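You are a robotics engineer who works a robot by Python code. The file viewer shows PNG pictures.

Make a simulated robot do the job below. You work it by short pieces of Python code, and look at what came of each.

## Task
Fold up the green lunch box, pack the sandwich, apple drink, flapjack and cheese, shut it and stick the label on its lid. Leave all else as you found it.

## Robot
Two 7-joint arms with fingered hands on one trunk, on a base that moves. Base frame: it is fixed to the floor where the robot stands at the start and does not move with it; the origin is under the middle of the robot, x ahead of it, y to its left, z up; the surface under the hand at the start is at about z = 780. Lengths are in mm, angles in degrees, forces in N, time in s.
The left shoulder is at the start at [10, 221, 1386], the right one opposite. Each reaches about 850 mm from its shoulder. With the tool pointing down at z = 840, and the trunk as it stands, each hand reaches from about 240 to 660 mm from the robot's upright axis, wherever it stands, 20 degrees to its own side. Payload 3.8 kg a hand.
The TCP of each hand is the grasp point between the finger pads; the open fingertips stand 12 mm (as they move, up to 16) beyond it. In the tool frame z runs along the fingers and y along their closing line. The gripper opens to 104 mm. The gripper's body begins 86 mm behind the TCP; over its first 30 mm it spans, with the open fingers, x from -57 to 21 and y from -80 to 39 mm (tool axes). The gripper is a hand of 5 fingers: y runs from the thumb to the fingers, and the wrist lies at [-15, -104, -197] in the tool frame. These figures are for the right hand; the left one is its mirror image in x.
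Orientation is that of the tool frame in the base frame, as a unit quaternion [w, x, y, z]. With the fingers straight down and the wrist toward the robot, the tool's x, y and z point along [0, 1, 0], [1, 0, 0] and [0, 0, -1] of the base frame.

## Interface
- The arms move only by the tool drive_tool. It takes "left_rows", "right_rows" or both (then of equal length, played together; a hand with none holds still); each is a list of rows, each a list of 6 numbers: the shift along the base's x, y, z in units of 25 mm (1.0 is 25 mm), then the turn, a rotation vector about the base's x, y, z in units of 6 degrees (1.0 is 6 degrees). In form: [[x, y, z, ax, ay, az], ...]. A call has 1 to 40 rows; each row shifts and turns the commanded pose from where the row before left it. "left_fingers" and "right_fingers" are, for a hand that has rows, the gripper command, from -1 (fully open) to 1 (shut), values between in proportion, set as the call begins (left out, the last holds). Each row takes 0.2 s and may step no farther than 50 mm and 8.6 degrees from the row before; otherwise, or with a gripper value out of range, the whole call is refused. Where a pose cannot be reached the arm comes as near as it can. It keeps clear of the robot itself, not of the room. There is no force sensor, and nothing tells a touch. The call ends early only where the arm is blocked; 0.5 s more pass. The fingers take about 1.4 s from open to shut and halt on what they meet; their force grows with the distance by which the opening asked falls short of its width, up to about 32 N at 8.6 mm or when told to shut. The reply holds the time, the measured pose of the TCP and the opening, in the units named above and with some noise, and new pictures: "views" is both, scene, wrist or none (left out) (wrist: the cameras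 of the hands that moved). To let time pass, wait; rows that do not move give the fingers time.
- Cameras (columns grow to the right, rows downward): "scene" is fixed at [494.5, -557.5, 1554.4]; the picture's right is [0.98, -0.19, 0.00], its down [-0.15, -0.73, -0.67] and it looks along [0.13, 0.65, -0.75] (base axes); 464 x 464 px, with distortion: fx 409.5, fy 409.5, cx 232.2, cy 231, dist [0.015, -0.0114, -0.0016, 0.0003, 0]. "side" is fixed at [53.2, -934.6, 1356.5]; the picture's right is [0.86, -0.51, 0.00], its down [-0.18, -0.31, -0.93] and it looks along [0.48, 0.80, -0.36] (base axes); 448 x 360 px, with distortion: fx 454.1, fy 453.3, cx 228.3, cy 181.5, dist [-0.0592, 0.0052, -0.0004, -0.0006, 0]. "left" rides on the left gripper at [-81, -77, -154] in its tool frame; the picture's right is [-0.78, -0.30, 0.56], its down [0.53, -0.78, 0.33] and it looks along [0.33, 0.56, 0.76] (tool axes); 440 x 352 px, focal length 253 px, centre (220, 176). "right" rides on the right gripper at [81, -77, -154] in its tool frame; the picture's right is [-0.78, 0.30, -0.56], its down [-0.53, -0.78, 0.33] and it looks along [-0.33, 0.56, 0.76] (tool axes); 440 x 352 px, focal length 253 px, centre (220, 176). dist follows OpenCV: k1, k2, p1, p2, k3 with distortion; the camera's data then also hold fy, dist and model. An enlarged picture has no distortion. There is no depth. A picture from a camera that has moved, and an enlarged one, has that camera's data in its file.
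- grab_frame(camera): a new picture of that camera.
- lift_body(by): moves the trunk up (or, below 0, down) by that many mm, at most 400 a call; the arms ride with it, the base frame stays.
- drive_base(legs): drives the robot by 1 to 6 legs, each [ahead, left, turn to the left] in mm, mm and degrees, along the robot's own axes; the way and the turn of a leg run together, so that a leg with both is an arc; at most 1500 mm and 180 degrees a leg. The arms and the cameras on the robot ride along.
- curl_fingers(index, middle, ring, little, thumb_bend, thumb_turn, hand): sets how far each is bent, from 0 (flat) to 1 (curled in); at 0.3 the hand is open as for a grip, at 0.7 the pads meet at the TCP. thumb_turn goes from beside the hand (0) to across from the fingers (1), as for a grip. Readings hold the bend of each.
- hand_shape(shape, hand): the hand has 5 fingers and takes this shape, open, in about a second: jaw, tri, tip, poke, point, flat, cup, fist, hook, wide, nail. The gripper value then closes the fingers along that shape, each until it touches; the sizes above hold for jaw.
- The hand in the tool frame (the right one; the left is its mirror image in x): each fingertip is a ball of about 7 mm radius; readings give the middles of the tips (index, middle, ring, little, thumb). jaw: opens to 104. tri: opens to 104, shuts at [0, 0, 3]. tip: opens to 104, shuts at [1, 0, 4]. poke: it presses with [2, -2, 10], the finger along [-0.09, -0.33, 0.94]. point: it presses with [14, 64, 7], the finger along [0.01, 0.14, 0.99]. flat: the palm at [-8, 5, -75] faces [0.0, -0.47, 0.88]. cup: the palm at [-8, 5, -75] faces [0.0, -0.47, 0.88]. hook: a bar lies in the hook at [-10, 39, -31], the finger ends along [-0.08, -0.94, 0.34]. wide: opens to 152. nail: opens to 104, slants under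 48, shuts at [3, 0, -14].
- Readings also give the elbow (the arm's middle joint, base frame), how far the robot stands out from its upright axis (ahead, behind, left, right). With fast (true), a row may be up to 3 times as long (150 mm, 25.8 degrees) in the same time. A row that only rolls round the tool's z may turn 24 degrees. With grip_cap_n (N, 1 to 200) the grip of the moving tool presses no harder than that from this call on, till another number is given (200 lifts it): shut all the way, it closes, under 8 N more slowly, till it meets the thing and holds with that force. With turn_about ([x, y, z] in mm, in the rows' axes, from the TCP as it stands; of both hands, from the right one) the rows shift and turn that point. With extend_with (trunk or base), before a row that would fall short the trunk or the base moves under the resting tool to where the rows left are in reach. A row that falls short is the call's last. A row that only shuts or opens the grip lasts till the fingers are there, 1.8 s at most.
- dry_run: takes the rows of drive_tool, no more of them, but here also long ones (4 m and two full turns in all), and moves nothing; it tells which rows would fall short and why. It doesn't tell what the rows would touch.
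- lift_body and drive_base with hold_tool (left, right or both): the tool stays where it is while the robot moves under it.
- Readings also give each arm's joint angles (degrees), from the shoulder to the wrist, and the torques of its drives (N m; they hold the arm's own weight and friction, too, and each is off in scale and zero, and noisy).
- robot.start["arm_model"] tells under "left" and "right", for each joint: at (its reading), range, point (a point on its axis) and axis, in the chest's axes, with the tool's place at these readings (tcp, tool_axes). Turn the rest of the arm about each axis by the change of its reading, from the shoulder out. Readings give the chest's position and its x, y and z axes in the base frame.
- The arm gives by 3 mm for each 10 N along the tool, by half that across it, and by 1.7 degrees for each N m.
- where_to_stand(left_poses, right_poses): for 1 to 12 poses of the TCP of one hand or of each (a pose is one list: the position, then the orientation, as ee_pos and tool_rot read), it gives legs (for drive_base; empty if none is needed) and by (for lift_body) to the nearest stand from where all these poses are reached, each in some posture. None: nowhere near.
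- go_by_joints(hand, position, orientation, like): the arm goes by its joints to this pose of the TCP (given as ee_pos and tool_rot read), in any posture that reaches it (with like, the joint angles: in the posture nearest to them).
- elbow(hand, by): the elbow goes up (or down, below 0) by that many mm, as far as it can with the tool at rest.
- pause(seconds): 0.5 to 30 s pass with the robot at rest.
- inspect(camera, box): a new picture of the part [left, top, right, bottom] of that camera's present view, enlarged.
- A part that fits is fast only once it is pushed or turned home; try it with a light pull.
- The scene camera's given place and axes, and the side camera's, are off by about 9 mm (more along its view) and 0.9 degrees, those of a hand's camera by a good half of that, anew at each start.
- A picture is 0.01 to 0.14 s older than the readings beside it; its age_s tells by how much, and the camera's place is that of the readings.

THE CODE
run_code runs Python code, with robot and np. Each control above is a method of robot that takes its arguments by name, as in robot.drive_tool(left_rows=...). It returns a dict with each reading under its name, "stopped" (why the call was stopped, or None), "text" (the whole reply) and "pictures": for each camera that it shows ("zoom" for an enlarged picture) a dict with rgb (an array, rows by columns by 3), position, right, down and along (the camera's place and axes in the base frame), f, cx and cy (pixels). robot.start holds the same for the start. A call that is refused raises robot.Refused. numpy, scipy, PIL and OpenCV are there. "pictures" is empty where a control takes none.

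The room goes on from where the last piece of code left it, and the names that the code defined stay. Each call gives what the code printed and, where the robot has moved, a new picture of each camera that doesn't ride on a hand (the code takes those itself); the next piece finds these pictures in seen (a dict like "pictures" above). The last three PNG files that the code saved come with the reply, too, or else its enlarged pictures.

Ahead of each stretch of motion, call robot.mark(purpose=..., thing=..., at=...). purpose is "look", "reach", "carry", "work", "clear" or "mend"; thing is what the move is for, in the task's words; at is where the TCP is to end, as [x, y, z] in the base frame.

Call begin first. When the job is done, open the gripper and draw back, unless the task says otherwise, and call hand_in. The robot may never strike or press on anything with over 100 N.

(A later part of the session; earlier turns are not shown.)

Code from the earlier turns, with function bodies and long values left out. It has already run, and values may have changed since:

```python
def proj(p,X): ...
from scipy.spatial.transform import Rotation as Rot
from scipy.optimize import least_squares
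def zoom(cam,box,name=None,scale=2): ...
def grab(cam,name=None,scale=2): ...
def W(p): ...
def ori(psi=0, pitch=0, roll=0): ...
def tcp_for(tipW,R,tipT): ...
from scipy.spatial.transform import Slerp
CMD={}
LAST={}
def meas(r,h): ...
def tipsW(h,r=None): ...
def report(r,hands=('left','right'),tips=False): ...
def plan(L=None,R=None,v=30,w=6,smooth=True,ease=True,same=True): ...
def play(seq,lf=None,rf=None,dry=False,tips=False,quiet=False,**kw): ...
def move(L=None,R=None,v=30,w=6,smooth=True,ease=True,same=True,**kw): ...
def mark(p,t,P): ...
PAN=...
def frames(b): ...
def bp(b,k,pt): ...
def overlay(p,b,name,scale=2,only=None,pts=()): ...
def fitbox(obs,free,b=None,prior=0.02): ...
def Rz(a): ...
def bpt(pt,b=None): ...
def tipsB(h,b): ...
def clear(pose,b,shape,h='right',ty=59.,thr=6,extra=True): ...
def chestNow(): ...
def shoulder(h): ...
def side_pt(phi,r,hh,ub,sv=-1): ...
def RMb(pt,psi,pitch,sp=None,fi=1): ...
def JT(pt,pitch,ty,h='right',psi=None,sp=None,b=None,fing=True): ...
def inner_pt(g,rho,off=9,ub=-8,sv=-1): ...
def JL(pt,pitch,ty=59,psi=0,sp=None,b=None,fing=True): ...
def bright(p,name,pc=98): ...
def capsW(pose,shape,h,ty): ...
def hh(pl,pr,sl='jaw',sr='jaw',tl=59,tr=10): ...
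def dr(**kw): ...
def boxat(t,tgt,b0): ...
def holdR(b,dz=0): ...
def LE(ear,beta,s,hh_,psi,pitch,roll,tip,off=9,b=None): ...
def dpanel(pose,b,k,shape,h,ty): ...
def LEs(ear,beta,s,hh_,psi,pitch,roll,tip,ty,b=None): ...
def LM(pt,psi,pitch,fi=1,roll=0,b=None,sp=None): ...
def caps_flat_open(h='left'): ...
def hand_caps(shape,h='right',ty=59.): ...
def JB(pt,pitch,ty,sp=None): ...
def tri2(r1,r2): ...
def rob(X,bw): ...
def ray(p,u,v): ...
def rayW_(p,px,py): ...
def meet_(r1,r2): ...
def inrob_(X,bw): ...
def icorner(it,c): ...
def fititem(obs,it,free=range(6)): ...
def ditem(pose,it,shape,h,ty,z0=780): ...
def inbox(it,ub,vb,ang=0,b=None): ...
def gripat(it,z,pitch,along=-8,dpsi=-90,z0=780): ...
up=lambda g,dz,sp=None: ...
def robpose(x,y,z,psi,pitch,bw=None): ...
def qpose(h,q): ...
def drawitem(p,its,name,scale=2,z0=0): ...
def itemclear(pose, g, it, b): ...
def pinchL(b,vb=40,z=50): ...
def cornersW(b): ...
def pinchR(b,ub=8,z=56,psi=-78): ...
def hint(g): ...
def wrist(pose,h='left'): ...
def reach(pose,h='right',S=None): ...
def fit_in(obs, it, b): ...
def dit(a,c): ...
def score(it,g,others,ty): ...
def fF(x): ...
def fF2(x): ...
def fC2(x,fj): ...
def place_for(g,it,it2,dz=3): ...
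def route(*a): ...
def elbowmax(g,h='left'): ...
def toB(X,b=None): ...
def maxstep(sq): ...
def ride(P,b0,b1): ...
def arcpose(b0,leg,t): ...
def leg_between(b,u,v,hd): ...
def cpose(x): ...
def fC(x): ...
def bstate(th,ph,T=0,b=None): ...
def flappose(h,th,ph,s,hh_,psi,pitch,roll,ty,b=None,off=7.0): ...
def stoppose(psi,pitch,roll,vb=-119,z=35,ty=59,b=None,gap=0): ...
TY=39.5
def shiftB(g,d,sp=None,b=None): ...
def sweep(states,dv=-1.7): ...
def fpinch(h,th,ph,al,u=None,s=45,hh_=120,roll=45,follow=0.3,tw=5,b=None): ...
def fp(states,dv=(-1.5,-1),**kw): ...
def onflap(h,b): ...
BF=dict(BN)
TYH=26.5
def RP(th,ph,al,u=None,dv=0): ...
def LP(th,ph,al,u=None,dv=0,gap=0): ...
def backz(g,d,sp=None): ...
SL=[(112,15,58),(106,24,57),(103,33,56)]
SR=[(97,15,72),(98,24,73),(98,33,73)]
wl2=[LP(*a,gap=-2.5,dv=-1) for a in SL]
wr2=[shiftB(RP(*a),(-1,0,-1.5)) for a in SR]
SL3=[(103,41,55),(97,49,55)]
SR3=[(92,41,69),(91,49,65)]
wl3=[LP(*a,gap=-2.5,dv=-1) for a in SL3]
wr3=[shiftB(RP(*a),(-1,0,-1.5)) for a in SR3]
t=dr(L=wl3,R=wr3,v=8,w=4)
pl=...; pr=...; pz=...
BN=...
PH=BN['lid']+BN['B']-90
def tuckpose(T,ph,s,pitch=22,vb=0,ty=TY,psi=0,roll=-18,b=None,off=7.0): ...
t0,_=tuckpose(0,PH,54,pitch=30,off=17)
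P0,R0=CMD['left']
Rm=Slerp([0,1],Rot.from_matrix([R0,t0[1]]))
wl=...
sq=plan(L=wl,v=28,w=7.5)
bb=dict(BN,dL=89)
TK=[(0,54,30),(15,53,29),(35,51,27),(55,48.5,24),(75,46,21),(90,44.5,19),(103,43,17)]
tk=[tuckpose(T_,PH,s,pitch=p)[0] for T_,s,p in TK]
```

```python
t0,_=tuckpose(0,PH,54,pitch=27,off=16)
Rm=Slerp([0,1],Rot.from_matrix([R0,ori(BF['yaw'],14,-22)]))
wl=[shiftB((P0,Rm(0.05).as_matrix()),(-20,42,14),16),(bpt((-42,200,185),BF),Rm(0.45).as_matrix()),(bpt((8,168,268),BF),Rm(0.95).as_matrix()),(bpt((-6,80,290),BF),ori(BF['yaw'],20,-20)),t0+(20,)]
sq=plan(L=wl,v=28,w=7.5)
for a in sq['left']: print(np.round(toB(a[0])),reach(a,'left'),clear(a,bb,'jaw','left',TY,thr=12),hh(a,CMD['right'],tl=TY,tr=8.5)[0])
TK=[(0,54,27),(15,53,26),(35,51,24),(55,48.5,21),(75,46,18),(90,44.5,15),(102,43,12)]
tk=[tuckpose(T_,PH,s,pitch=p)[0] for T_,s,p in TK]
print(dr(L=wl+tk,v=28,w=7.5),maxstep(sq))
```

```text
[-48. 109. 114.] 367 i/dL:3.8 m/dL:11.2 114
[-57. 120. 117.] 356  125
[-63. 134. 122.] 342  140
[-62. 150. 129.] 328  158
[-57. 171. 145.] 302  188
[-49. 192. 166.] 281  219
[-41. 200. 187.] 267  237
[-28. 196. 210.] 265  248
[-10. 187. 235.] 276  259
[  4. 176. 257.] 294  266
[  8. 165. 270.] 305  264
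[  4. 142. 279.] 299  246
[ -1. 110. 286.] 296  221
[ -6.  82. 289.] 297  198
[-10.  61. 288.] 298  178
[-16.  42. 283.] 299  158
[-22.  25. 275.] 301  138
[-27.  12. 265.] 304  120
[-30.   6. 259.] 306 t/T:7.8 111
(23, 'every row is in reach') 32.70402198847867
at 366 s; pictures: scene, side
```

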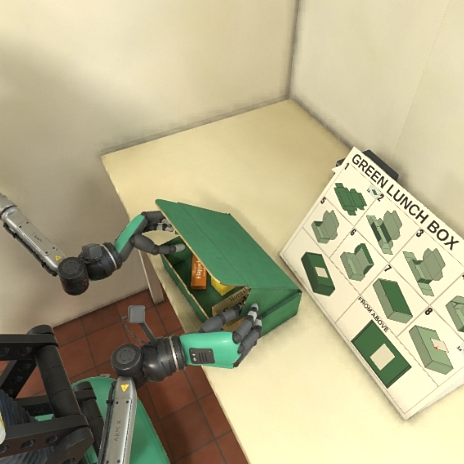

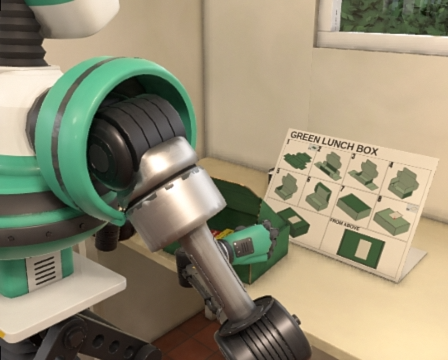

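```python
mark('reach','lunch box tuck flap',tk[0][0])
r=play(sq,lf=-0.25,tips=True); report(r,['right'])
pz=zoom('scene',[130,130,350,390]); overlay(pz,bb,'s0.png'); pl=grab('left'); overlay(pl,bb,'l0.png'); pr=grab('right'); overlay(pr,bb,'r0.png')
```

```text
left: P [ -34.  -316.9 1042.8] dev [-1.9  1.5  0.9] rot [0.  0.2 0.2] w 65.8 elbow [-273.   28. 1093.] q [ 64.  37. -74. 133.   5. -91.  95.]
   tips [[3.8, -314.2, 1058.2], [0.5, -297.2, 1052.6], [-2.2, -280.9, 1052.2], [-8.8, -264.1, 1057.7], [-67.8, -327.5, 1022.7]] bend [0.45, 0.45, 0.45, 0.45, 0.44, 0.99]
right: P [ -21.7 -447.6  902.7] dev [0.7 1.5 3.7] rot [ 0.2 -0.3 -0.4] w 0.5 elbow [-391. -735.  970.] q [ 11.  38. -60. 112. -68. -75. 167.]
at 370 s; pictures: scene, side, s0.png, l0.png, r0.png
```

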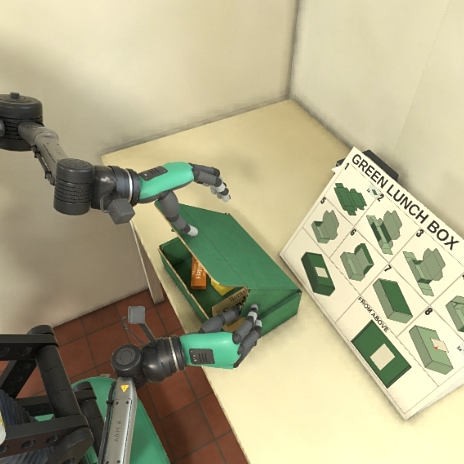

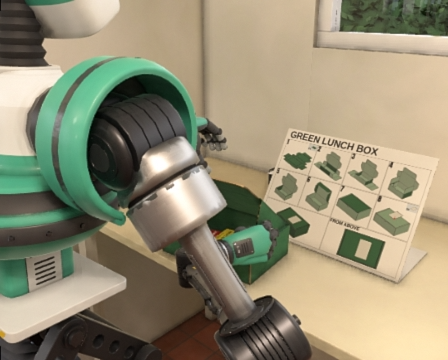

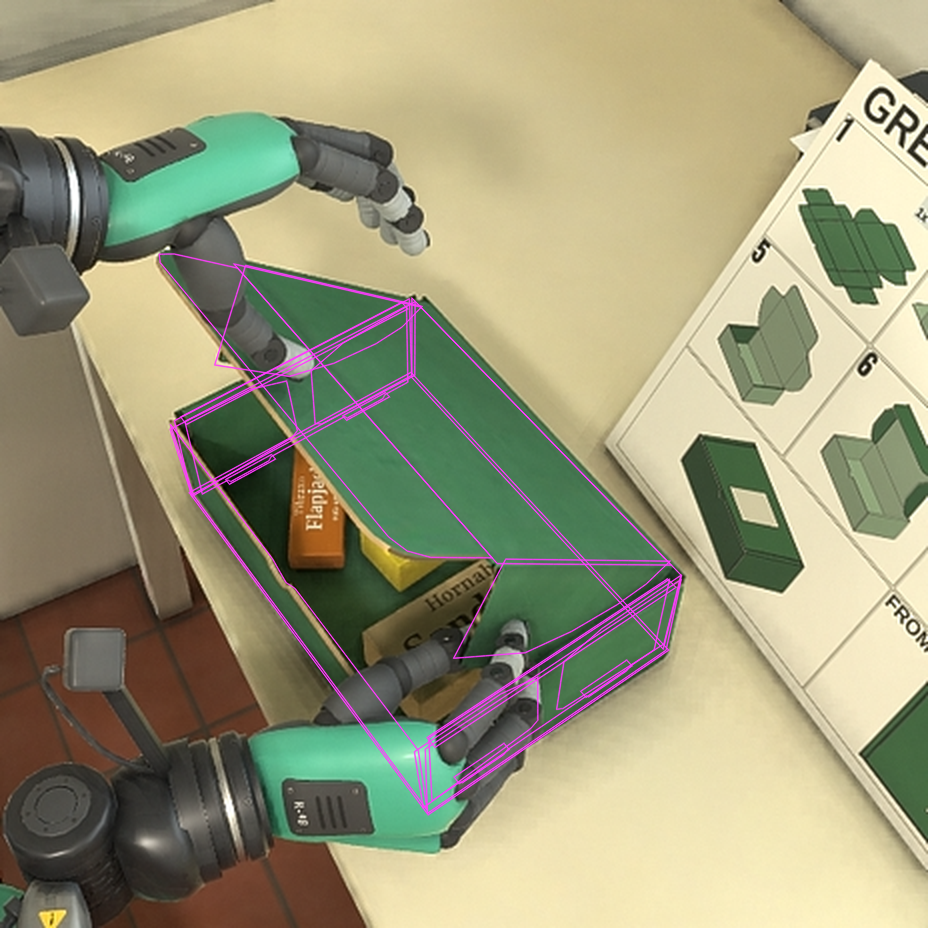

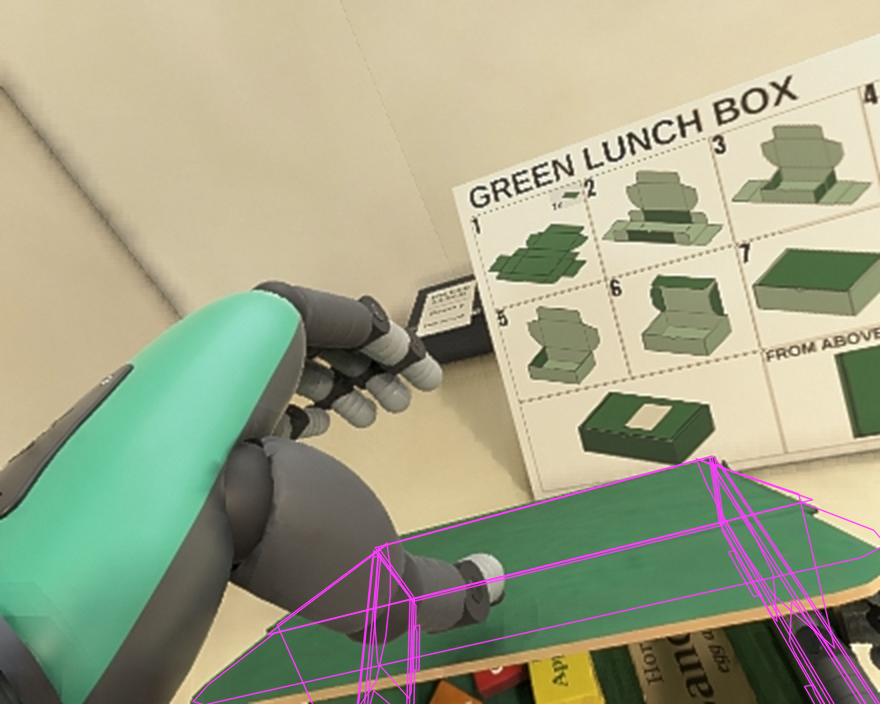

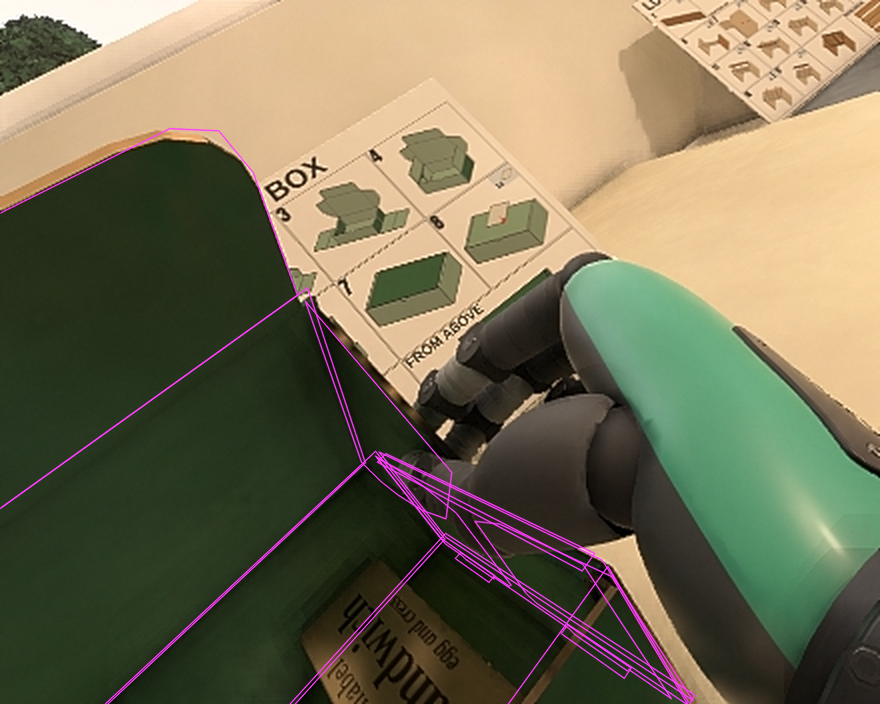

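```python
def fitbox2(obs,lines,free,b,prior=0.02):
    b=dict(b); x0=np.array([b[k] for k in free],float)
    def f(x):
        bb=dict(b,**dict(zip(free,x))); Fm=frames(bb); out=[]
        for p,k,pt,u,v in obs:
            R,t=Fm[k]; X=W(R@np.array(pt,float)+t); d=(X-p['position'])@p['along']; out+=list((proj(p,X)[0]-[u/2,v/2])*d/p['f'])
        for p,k,a,c,u,v in lines:
            R,t=Fm[k]; A=W(R@np.array(a,float)+t); C=W(R@np.array(c,float)+t)
            d=p['along']+p['right']*(u/2-p['cx'])/p['f']+p['down']*(v/2-p['cy'])/p['f']; n=np.cross(d,C-A); out.append((A-p['position'])@n/np.linalg.norm(n))
        return np.r_[out,prior*(x-x0)]
    s=least_squares(f,x0); b.update({k:float(round(a,1)) for k,a in zip(free,s.x)}); print({k:b[k] for k in free},'res',np.round(s.fun[:-len(free)],1)); return b
TE=((400,100,-1.5),(400,-100,-1.5))
BN=fitbox2([(pz,'oR',(87,-134,-3),669,654),(pz,'oR',(87,-211,-3),685,577),(pz,'F',(-165,131,-1.5),170,424),(pz,'oL',(-87,211,-3),175,412),(pz,'lid',(335,-122,-3),498,558),(pz,'lid',(166,122,-3),425,297),(pl,'lid',(335,122,-3),270,631),(pl,'lid',(335,-122,-3),817,510),(pr,'lid',(335,-122,0),306,298),(pr,'F',(-165,-131,-1.5),612,572)],
 [(pl,'T',*TE,400,686),(pl,'T',*TE,800,609),(pr,'T',*TE,20,193),(pr,'T',*TE,130,142),(pz,'T',*TE,200,318),(pz,'T',*TE,370,528)],['u','v','yaw','lid','T','B'],bb,prior=0.1)
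def ontuck(b,h='left'):
    Rk,tk_=frames(b)['T']; Y=(tipsW(h)[4]-tk_)@Rk; Rk,tk_=frames(b)['lid']; Z=(tipsW(h)[:4]-tk_)@Rk
    return 'thumb s,v,height',np.round([Y[0]-335,Y[1],-Y[2]-3],1),'fingers h,height',np.round(np.c_[Z[:,0]-166,-Z[:,2]-3],1).tolist()
print(ontuck(BN)); overlay(pl,BN,'l0.png')
```

```text
{'u': -0.5, 'v': -319.4, 'yaw': 6.8, 'lid': 48.3, 'T': 2.3, 'B': 90.3} res [ 0.2 -0.3 -0.2  3.3  0.5 -1.6 -0.2  0.8 -2.6  2.2 -1.   3.9 -2.6  1.  -2.1 -2.5  1.3 -1.2 -1.2  0.5 -2.6 -3.4  3.   2.5  1.2  1.4]
('thumb s,v,height', array([54. , -0. , 20.3]), 'fingers h,height', [[192.7, 92.8], [189.9, 87.8], [190.3, 87.0], [197.3, 88.1]])
at 370 s; pictures: l0.png
```

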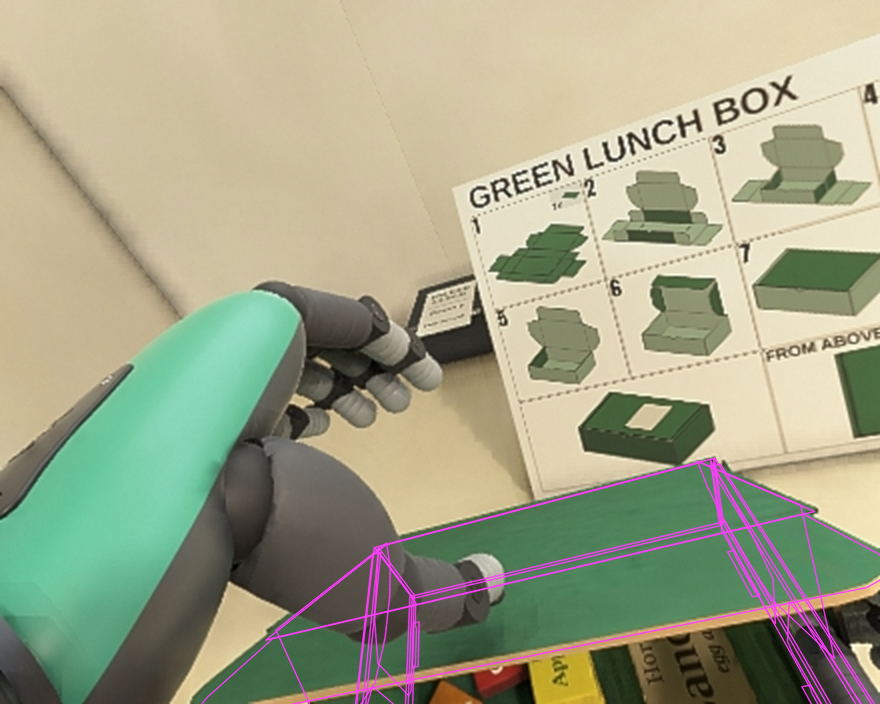

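```python
BF.update(u=-0.5,v=-319.6,yaw=6.9,B=89.5); BX=dict(BF)
def TP(T_,ph,s,p,**k): return shiftB(tuckpose(T_,ph,s,pitch=p,**k)[0],(1.3,-1,-1))
tk=[TP(3,49.5,53,27),TP(18,51,52,26),TP(38,51,50,24),TP(60,50.5,47.5,21)]
mark('work','lunch box tuck flap',TP(102,50,43,12)[0])
r=move(L=tk,v=10,w=4,tips=True); report(r,['right'])
bb=bstate(89,50.5,58); print(ontuck(bb))
pz=zoom('scene',[130,150,350,390]); overlay(pz,bb,'s0.png'); pl=grab('left'); overlay(pl,bb,'l0.png'); pr=grab('right'); overlay(pr,bb,'r0.png')
```

```text
left: P [ -52.5 -320.7  976. ] dev [0.5 1.1 2.5] rot [-0.1  0.4  0.3] w 69.5 elbow [-291.   41. 1077.] q [ 59.  39. -79. 132.   4. -85.  98.]
   tips [[-13.2, -319.4, 987.5], [-16.4, -302.3, 981.9], [-18.5, -285.9, 981.6], [-23.8, -268.8, 987.4], [-92.0, -331.4, 958.5]] bend [0.45, 0.45, 0.45, 0.45, 0.42, 0.99]
right: P [ -20.7 -447.3  899.2] dev [1.8 1.8 0.2] rot [ 0.3  0.2 -0.4] w 0.7 elbow [-392. -735.  968.] q [ 11.  38. -60. 112. -68. -75. 167.]
('thumb s,v,height', array([50.3, -0.7,  5.9]), 'fingers h,height', [[158.8, 32.8], [156.1, 27.8], [156.1, 27.4], [162.2, 29.9]])
at 372 s; pictures: scene, side, s0.png, l0.png, r0.png
```

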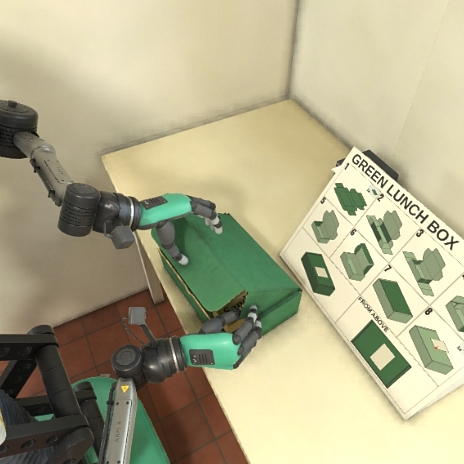

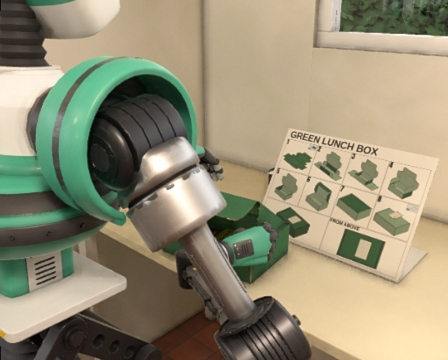

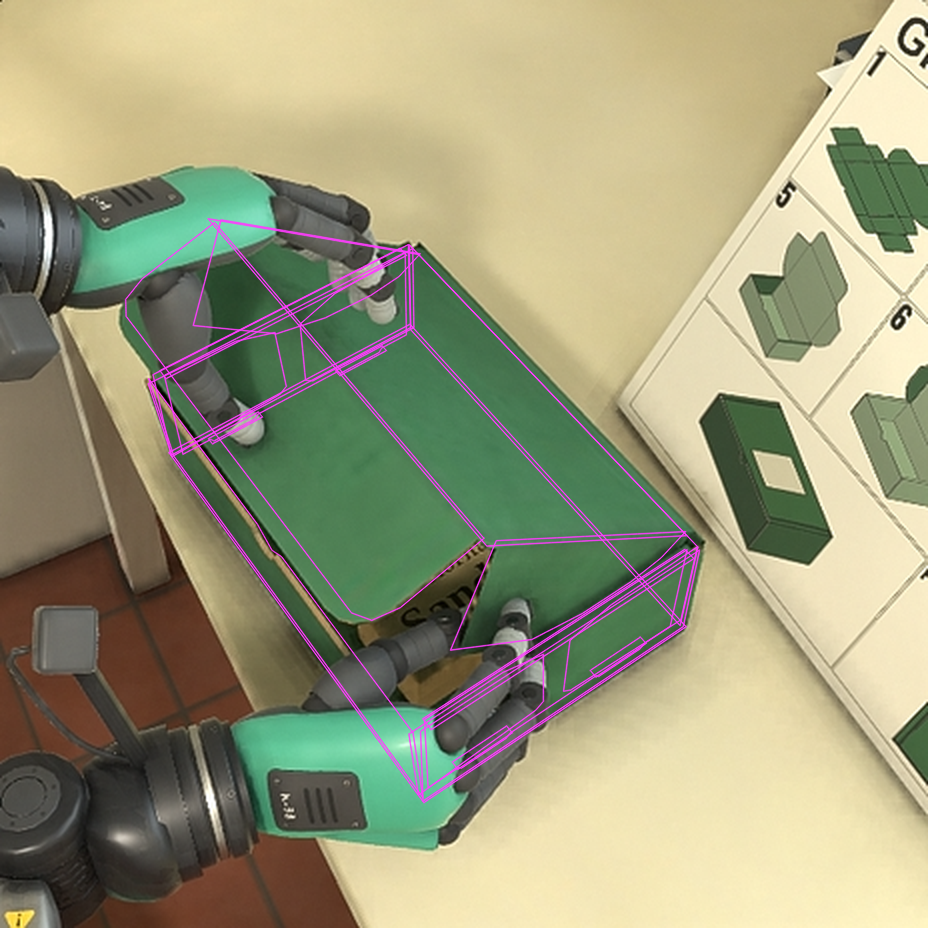

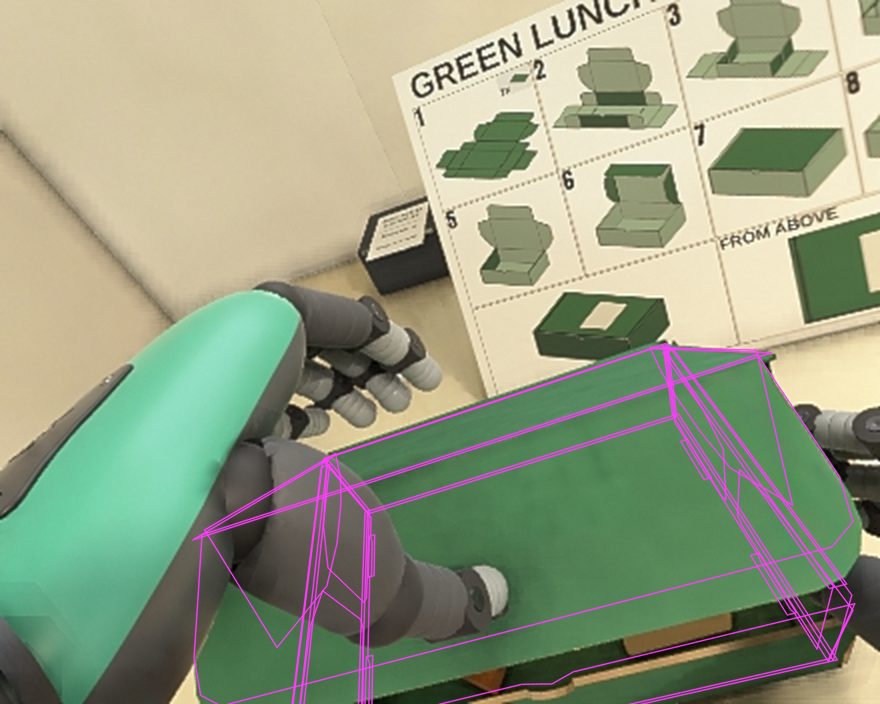

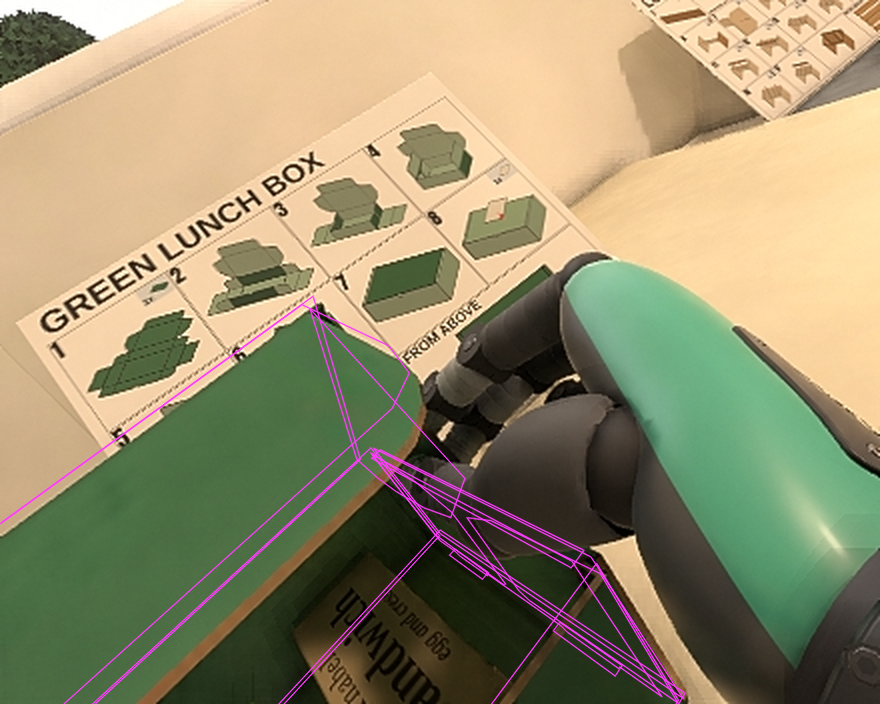

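```python
import inspect as _i
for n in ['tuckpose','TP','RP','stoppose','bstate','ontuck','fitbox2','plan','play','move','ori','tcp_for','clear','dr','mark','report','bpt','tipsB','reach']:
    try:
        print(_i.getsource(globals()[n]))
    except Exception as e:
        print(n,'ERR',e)
print(BF); print(BX); print(PAN['T'])
```

```text
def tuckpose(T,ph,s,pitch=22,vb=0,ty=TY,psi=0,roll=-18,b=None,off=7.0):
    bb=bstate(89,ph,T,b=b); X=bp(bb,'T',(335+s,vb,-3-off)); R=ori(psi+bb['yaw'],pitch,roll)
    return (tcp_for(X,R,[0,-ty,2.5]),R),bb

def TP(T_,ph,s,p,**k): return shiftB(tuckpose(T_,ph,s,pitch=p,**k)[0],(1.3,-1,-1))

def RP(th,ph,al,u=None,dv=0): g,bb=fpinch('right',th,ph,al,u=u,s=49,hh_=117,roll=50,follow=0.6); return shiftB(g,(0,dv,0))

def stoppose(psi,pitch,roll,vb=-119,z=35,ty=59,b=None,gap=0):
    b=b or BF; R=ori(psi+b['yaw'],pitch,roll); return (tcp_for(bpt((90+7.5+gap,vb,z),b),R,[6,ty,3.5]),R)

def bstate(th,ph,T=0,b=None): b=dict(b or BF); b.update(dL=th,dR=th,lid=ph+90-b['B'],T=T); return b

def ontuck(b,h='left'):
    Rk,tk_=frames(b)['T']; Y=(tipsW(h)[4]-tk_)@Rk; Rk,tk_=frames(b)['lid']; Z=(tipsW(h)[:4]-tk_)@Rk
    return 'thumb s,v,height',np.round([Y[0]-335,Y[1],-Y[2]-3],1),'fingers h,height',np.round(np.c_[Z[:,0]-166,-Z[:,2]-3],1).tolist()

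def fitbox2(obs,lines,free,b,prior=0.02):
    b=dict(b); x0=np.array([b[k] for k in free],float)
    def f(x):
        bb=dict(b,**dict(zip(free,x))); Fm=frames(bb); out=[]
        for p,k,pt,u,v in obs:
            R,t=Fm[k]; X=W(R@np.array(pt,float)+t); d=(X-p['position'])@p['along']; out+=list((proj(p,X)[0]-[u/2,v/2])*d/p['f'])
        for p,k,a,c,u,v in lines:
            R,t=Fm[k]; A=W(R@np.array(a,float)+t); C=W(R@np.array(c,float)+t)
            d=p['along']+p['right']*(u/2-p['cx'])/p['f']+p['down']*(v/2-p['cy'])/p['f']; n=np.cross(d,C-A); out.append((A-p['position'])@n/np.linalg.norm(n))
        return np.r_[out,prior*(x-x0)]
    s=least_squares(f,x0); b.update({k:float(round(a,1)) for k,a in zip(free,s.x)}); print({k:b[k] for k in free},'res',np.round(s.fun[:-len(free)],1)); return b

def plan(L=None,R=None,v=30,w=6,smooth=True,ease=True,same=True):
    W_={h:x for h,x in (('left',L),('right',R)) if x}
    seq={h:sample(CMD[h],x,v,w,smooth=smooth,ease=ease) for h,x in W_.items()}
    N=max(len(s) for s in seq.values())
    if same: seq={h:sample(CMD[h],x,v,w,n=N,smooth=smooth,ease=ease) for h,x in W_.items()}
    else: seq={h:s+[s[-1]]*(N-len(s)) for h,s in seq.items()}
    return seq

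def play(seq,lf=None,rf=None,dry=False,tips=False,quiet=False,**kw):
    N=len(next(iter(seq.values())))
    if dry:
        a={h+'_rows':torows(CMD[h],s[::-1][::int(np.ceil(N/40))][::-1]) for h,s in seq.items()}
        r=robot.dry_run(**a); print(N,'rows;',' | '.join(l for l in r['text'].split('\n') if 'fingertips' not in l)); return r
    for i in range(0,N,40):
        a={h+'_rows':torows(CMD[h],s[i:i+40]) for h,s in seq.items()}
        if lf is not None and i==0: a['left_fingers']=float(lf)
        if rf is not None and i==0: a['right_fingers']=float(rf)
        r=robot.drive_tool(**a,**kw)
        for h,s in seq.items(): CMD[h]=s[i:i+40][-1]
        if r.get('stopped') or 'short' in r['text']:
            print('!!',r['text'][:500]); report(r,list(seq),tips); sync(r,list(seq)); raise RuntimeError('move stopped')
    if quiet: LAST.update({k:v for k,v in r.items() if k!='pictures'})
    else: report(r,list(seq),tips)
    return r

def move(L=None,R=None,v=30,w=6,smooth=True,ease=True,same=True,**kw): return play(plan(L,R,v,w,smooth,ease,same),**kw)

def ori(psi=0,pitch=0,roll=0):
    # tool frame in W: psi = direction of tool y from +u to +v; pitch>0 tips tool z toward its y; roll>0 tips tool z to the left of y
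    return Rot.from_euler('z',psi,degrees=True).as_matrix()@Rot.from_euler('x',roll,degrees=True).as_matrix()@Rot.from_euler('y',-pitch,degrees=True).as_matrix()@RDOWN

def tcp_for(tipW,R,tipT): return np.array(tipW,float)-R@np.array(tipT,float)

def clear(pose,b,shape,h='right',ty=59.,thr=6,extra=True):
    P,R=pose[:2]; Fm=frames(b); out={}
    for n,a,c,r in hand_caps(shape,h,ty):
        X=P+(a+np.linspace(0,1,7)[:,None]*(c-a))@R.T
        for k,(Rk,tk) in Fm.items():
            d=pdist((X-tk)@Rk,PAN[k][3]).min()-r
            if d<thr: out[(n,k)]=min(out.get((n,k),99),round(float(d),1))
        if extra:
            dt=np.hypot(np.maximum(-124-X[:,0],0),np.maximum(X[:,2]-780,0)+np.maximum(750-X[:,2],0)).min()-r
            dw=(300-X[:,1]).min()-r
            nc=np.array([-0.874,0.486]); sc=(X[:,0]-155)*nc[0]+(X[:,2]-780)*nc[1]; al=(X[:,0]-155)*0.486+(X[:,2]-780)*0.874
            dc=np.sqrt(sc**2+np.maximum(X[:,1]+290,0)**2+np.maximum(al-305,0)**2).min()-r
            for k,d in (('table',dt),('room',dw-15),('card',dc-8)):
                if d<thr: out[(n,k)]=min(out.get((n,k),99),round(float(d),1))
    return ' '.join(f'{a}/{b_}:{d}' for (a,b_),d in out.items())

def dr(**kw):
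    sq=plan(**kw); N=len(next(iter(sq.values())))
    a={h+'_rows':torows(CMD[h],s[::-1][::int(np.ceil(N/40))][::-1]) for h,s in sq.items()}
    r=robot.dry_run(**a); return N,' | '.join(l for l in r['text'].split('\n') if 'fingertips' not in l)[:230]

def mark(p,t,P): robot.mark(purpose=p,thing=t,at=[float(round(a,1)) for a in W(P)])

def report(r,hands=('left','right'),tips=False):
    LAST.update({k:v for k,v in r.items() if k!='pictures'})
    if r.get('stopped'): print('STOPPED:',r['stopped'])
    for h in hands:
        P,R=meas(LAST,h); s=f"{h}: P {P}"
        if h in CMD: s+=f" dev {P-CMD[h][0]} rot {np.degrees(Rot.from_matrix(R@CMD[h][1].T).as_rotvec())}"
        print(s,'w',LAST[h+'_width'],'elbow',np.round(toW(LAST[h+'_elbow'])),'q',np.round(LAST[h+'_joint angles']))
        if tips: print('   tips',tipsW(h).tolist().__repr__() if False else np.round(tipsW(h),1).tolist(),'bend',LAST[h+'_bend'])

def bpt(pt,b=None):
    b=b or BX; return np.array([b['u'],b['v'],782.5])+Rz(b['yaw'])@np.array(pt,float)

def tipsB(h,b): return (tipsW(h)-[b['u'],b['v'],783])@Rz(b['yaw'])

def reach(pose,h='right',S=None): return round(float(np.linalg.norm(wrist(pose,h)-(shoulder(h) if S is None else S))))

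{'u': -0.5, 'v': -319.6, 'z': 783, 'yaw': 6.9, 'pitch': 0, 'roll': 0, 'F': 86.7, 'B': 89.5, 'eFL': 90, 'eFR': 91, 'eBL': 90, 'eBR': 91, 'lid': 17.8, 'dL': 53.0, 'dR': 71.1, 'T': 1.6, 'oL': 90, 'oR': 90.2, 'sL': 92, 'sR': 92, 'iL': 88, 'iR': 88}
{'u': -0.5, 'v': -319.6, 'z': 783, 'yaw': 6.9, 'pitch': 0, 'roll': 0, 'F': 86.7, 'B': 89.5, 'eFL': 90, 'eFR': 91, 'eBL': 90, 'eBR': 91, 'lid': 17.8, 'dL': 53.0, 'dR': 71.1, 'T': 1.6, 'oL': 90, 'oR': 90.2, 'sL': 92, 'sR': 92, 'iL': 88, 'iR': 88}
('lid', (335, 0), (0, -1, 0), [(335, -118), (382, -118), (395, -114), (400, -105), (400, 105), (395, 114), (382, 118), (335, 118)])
at 372 s; pictures: none, as the robot has not moved
```

```python
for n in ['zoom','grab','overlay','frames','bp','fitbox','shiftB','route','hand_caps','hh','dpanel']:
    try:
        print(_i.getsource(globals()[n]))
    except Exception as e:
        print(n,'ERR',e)
for k,v in PAN.items(): print(k,v)
pS=zoom('scene',[0,0,464,464],'s_all')
pL=grab('left','l0'); pR=grab('right','r0')
```

```text
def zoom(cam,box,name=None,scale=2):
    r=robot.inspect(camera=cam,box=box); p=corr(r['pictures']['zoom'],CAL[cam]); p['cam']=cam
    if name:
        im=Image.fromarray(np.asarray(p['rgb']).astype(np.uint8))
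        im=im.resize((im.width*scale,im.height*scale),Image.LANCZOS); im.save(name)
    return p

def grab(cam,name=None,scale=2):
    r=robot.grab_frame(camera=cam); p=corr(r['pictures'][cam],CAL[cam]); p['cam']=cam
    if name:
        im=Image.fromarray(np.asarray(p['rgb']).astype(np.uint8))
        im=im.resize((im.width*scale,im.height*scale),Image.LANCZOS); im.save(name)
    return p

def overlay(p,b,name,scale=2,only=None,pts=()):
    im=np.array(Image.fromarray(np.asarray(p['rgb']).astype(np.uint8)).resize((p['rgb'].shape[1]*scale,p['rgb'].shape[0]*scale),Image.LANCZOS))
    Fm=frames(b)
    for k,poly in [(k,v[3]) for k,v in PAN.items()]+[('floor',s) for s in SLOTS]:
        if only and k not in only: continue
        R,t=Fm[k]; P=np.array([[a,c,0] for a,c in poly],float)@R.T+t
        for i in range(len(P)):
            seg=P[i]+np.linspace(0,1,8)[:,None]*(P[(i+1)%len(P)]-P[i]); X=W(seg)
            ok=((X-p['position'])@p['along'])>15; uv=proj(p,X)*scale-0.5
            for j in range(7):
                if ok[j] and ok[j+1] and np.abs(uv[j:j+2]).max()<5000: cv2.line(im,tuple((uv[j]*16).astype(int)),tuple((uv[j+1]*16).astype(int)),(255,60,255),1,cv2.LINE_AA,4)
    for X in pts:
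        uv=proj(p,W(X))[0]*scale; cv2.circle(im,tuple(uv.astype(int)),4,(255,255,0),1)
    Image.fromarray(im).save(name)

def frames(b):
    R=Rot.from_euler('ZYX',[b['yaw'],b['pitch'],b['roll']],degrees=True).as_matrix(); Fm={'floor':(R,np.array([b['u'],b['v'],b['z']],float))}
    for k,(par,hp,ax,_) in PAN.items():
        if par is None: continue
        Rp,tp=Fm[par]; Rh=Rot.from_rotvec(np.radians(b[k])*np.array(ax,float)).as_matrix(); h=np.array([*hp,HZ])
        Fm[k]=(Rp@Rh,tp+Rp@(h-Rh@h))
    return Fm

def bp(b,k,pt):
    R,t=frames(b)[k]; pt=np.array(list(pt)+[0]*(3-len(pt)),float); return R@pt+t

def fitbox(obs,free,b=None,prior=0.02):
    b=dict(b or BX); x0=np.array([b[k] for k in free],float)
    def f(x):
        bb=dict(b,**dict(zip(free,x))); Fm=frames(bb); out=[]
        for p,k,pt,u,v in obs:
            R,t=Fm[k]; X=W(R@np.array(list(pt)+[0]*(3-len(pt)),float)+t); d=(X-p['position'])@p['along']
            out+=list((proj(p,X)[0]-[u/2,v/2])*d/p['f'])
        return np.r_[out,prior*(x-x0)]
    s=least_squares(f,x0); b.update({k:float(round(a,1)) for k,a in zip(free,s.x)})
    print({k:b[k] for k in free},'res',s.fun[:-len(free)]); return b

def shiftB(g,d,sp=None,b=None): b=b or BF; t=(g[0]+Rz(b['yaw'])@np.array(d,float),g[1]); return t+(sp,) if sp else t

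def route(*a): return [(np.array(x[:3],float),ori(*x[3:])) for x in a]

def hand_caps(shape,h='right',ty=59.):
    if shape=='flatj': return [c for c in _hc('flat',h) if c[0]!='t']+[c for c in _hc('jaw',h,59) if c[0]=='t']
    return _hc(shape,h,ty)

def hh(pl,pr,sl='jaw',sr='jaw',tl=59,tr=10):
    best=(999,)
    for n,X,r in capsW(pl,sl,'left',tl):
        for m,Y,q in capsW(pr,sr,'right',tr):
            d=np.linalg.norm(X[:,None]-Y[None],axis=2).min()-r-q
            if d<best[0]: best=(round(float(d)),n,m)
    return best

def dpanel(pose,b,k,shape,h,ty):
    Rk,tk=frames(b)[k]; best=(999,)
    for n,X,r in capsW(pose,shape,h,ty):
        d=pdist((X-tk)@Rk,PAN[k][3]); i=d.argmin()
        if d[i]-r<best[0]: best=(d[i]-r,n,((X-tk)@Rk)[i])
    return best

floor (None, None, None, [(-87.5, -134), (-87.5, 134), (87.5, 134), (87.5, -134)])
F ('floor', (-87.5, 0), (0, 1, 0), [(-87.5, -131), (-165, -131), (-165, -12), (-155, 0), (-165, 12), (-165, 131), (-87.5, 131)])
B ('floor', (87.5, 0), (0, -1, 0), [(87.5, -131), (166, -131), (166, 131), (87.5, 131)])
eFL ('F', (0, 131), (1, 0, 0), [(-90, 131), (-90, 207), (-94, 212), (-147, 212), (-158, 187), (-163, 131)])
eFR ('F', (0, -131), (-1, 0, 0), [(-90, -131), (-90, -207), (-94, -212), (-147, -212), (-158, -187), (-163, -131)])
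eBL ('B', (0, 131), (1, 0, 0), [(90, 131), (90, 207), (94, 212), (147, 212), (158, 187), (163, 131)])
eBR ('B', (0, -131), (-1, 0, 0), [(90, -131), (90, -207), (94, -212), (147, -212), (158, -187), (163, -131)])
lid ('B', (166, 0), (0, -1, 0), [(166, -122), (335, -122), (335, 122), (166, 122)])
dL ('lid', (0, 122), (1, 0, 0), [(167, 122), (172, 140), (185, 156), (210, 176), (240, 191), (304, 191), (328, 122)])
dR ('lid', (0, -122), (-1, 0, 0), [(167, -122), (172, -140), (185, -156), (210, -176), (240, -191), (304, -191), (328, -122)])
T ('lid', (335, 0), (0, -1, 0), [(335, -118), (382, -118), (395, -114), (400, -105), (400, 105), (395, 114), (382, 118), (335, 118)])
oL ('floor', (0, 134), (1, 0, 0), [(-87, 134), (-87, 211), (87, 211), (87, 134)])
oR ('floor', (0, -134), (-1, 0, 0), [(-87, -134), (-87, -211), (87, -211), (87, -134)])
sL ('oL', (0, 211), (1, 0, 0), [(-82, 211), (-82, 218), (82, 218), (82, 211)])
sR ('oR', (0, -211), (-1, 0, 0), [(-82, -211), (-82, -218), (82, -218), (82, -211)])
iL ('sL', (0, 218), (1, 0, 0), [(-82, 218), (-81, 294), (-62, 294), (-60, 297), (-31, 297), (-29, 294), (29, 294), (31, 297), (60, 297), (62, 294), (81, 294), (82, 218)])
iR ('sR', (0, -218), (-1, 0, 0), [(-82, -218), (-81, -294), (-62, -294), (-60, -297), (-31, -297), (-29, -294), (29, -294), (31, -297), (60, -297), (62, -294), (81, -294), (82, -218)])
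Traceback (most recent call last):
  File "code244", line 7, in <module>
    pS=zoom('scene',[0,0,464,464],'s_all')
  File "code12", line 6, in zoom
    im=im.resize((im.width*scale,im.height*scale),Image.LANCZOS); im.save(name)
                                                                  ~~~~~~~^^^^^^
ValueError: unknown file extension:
at 372 s; pictures: 820_zoom.png
```

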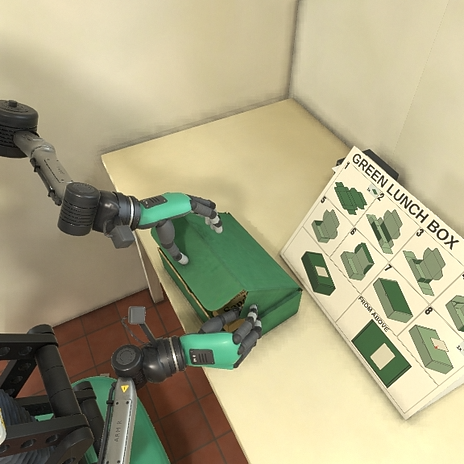

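```python
PAN['T']=('lid',(335,0),(0,-1,0),[(335,-118),(388,-118),(402,-112),(408,-98),(408,98),(402,112),(388,118),(335,118)])
bnow=bstate(91,51,59)
pS=zoom('scene',[130,180,320,370],'s1.png'); overlay(pS,bnow,'s1o.png')
pD=zoom('side',[100,100,300,300],'d1.png'); overlay(pD,bnow,'d1o.png')
print(pD['rgb'].shape)
```

```text
(358, 448, 3)
at 372 s; pictures: s1o.png, d1.png, d1o.png
```

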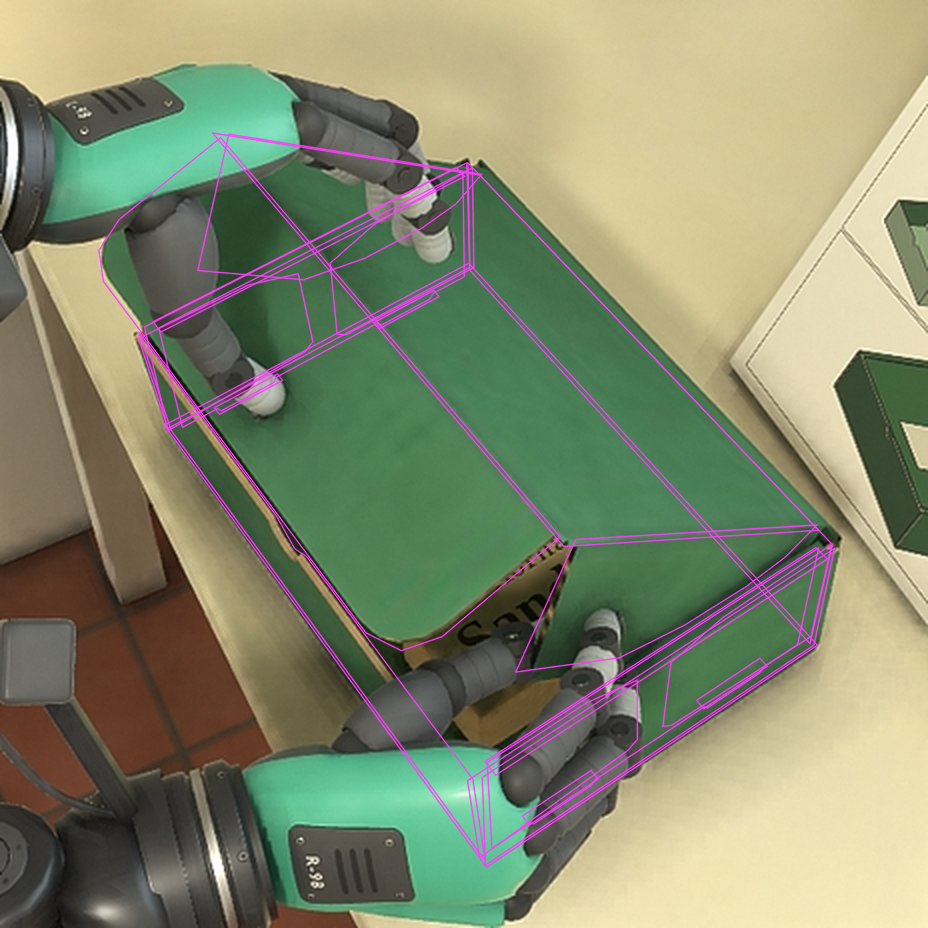

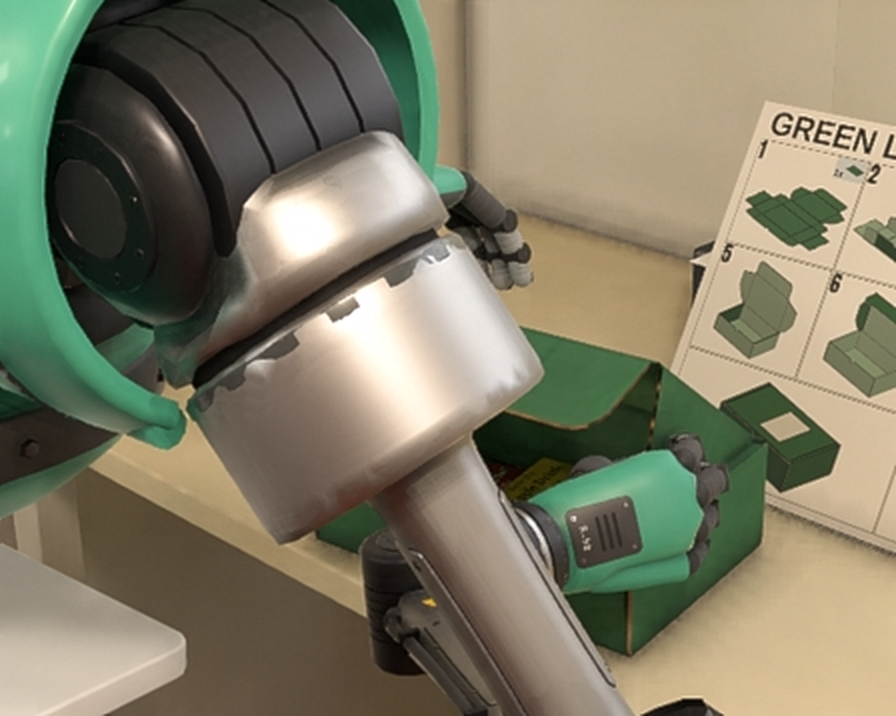

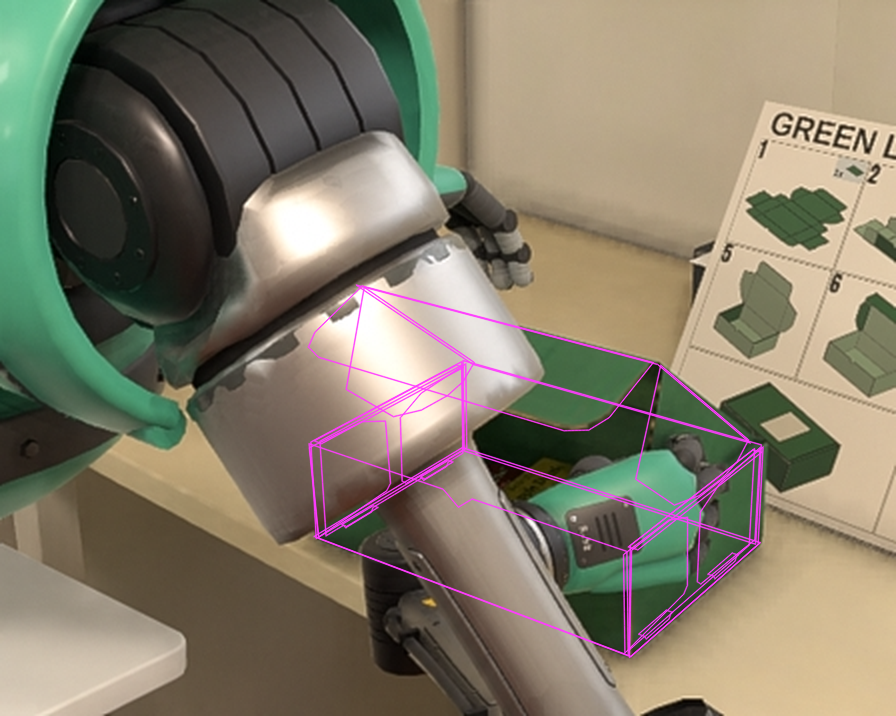

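```python
print(ontuck(bnow))
for T_,ph,s,p in [(60,50.5,47.5,21),(75,50,46,18),(90,50,44.5,15),(100,50,43,12),(104,50,43,10),(104,55,43,7)]:
    g=TP(T_,ph,s,p); bb=bstate(91,ph,T_)
    Fm=frames(bb); tipT=bp(bb,'T',(408,0,0)); tb=(tipT-[BF['u'],BF['v'],783])@Rz(BF['yaw'])
    print(T_,ph,'TCP',g[0].round(1),'reach',reach(g,'left'),'tuck tip B',tb.round(1),'rad',np.hypot(tb[0]-88,tb[2]-77).round(1),'| L',clear(g,bb,'jaw','left',TY,12),'| R',clear(CMD['right'],bb,'jaw','right',10,14),'| hh',hh(g,CMD['right'],tl=TY))
print(tipsB('right',BF).round(1)); print(tipsB('left',BF).round(1))
```

```text
('thumb s,v,height', array([48.8, -0.7,  8. ]), 'fingers h,height', [[158.5, 34.2], [155.9, 29.1], [155.8, 28.7], [162.0, 31.3]])
60 50.5 TCP [ -53.  -321.8  973.5] reach 310 tuck tip B [-110.1    0.   157.5] rad 213.8 | L t/T:-2.9 | R i/dR:1.3 m/dR:7.4 r/oR:12.3 r/sR:11.9 l/oR:13.4 t/dR:-5.3 | hh (79, 't', 'cam')
75 50 TCP [ -46.3 -321.6  962.1] reach 321 tuck tip B [-100.2    0.   142.5] rad 199.3 | L m/lid:11.8 r/lid:9.8 t/T:-3.1 | R i/dR:1.3 m/dR:7.4 r/oR:12.3 r/sR:11.9 l/oR:13.4 t/dR:-5.3 t/T:11.0 | hh (84, 't', 'cam')
90 50 TCP [ -38.2 -321.2  951. ] reach 334 tuck tip B [-87.1   0.  128.7] rad 182.5 | L i/lid:11.4 m/lid:7.4 r/lid:5.5 l/lid:10.5 t/T:-3.1 | R i/dR:1.3 m/dR:7.4 r/oR:12.3 r/sR:11.9 l/oR:13.4 t/dR:-5.3 t/T:3.4 | hh (83, 't', 't')
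100 50 TCP [ -31.3 -321.   944.8] reach 345 tuck tip B [-76.5   0.  121.7] rad 170.4 | L i/lid:9.7 m/lid:5.7 r/lid:4.0 l/lid:9.7 t/T:-3.1 | R i/dR:1.3 m/dR:7.4 r/oR:12.3 r/sR:11.9 l/oR:13.4 t/dR:-5.3 t/T:0.4 | hh (83, 't', 't')
104 50 TCP [ -28.5 -321.1  941.6] reach 352 tuck tip B [-71.9   0.  119.4] rad 165.4 | L i/lid:8.1 m/lid:4.1 r/lid:2.5 l/lid:8.6 t/T:-3.1 | R i/dR:1.3 m/dR:7.4 r/oR:12.3 r/sR:11.9 l/oR:13.4 t/dR:-5.3 t/T:-0.7 | hh (84, 't', 't')
104 55 TCP [ -33.8 -322.4  925.8] reach 357 tuck tip B [-75.    0.  105.2] rad 165.4 | L i/lid:0.4 m/lid:-3.9 r/lid:-5.4 l/lid:2.1 t/T:-3.1 | R i/dR:1.1 m/dR:7.3 r/oR:12.3 r/sR:11.9 l/oR:13.4 t/dR:-5.1 t/T:-9.0 | hh (78, 't', 't')
[[ -28.7 -127.3  122.6]
 [ -33.4 -129.9  106.8]
 [ -38.6 -133.8   91. ]
 [ -49.1 -146.8   80.5]
 [ -36.8 -115.7  110.3]]
[[-12.6   1.8 204.5]
 [-13.7  19.1 198.9]
 [-13.9  35.6 198.6]
 [-17.1  53.2 204.4]
 [-92.3  -0.7 175.5]]
at 372 s; pictures: none, as the robot has not moved
```

```python
from scipy.optimize import brentq
def fgap(g,bb):
    Rk,tk_=frames(bb)['lid']; tips=np.array([[-6,TY,3.5],[11,TY,4],[27.5,TY+1,0],[42.5,TY,-15.5]])
    Z=(g[0]+tips@g[1].T-tk_)@Rk; return np.c_[Z[:,0]-166,-Z[:,2]-3-7]
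P,R=meas(LAST,'left'); print(((tipsW('left')-P)@R).round(1))
def TPc(T_,ph,s,gap=0,**k):
    bb=bstate(91,ph,T_); p=brentq(lambda p: fgap(TP(T_,ph,s,p,**k),bb)[:,1].min()-gap,-20,60); return TP(T_,ph,s,p,**k),p
for T_,ph,s,gap in [(88,50.5,45,3),(88,50.5,45,0),(102,52,44,0),(103,60,44,0),(103,69,44,0),(103,71,44,0)]:
    g,p=TPc(T_,ph,s,gap); bb=bstate(91,ph,T_)
    print(T_,ph,'pitch',round(p,1),'TCP',g[0].round(1),'reach',reach(g,'left'),fgap(g,bb).round(1).tolist(),'| L',clear(g,bb,'jaw','left',TY,8))
bb=bstate(91,50,90)
Rr=CMD['right'][1]; print('tool axes in B',(Rz(BF['yaw']).T@Rr).round(2))
for d in [(0,0,0),(-10,0,-2),(-20,-2,-4),(-35,-8,-6),(-50,-20,-6),(-65,-40,-4),(-80,-70,0)]:
    g=shiftB(CMD['right'],d); print(d,reach(g,'right'),clear(g,bb,'jaw','right',17,12))
```

```text
[[ -7.   40.1   4.6]
 [ 11.2  39.2   4.2]
 [ 27.   40.8  -0.3]
 [ 42.   41.8 -11.7]
 [  0.1 -44.4   2.9]]
88 50.5 pitch 11.0 TCP [ -39.3 -322.2  947.9] reach 339 [[127.2, 8.1], [123.5, 3.8], [122.5, 3.0], [131.7, 7.9]] | L i/lid:7.6 m/lid:3.6 r/lid:1.9 l/lid:7.9 t/T:-3.1
88 50.5 pitch 7.4 TCP [ -38.6 -322.9  945.6] reach 346 [[123.7, 5.0], [120.0, 0.6], [118.8, -0.0], [127.4, 5.7]] | L i/lid:4.5 m/lid:0.5 r/lid:-1.0 l/lid:5.7 t/T:-3.1
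102 52 pitch 9.4 TCP [ -32.5 -321.7  935.7] reach 351 [[113.1, 5.2], [109.5, 0.7], [108.5, 0.0], [117.3, 5.5]] | L i/lid:4.7 m/lid:0.6 r/lid:-1.0 l/lid:5.5 t/T:-3.1
103 60 pitch 19.1 TCP [ -42.  -320.9  918.4] reach 341 [[113.6, 6.1], [110.6, 1.2], [110.3, 0.0], [120.0, 4.8]] | L i/lid:5.6 m/lid:1.0 r/lid:-1.1 l/lid:4.8 t/T:-3.0
103 69 pitch 29.8 TCP [ -50.6 -319.9  897.9] reach 349 [[115.1, 6.8], [112.9, 1.6], [113.4, 0.0], [124.2, 4.1]] | L i/lid:6.3 m/lid:1.4 r/lid:-1.1 l/lid:4.0 t/T:-2.9
103 71 pitch 32.2 TCP [ -52.1 -319.6  893.2] reach 354 [[115.5, 7.0], [113.4, 1.7], [114.2, 0.0], [125.2, 4.0]] | L i/lid:6.5 m/lid:1.5 r/lid:-1.1 l/lid:3.9 t/T:-2.9
tool axes in B [[ 0.1  0.4  0.9]
 [ 0.3 -0.9  0.3]
 [ 0.9  0.3 -0.2]]
(0, 0, 0) 395 i/dR:7.4 t/dR:0.8 t/T:4.8
(-10, 0, -2) 391 i/dR:7.5 t/dR:0.7 t/T:8.9
(-20, -2, -4) 387 i/dR:9.7 t/dR:-0.1
(-35, -8, -6) 380 t/dR:8.3
(-50, -20, -6) 370 
(-65, -40, -4) 358 
(-80, -70, 0) 344
at 372 s; pictures: none, as the robot has not moved
```

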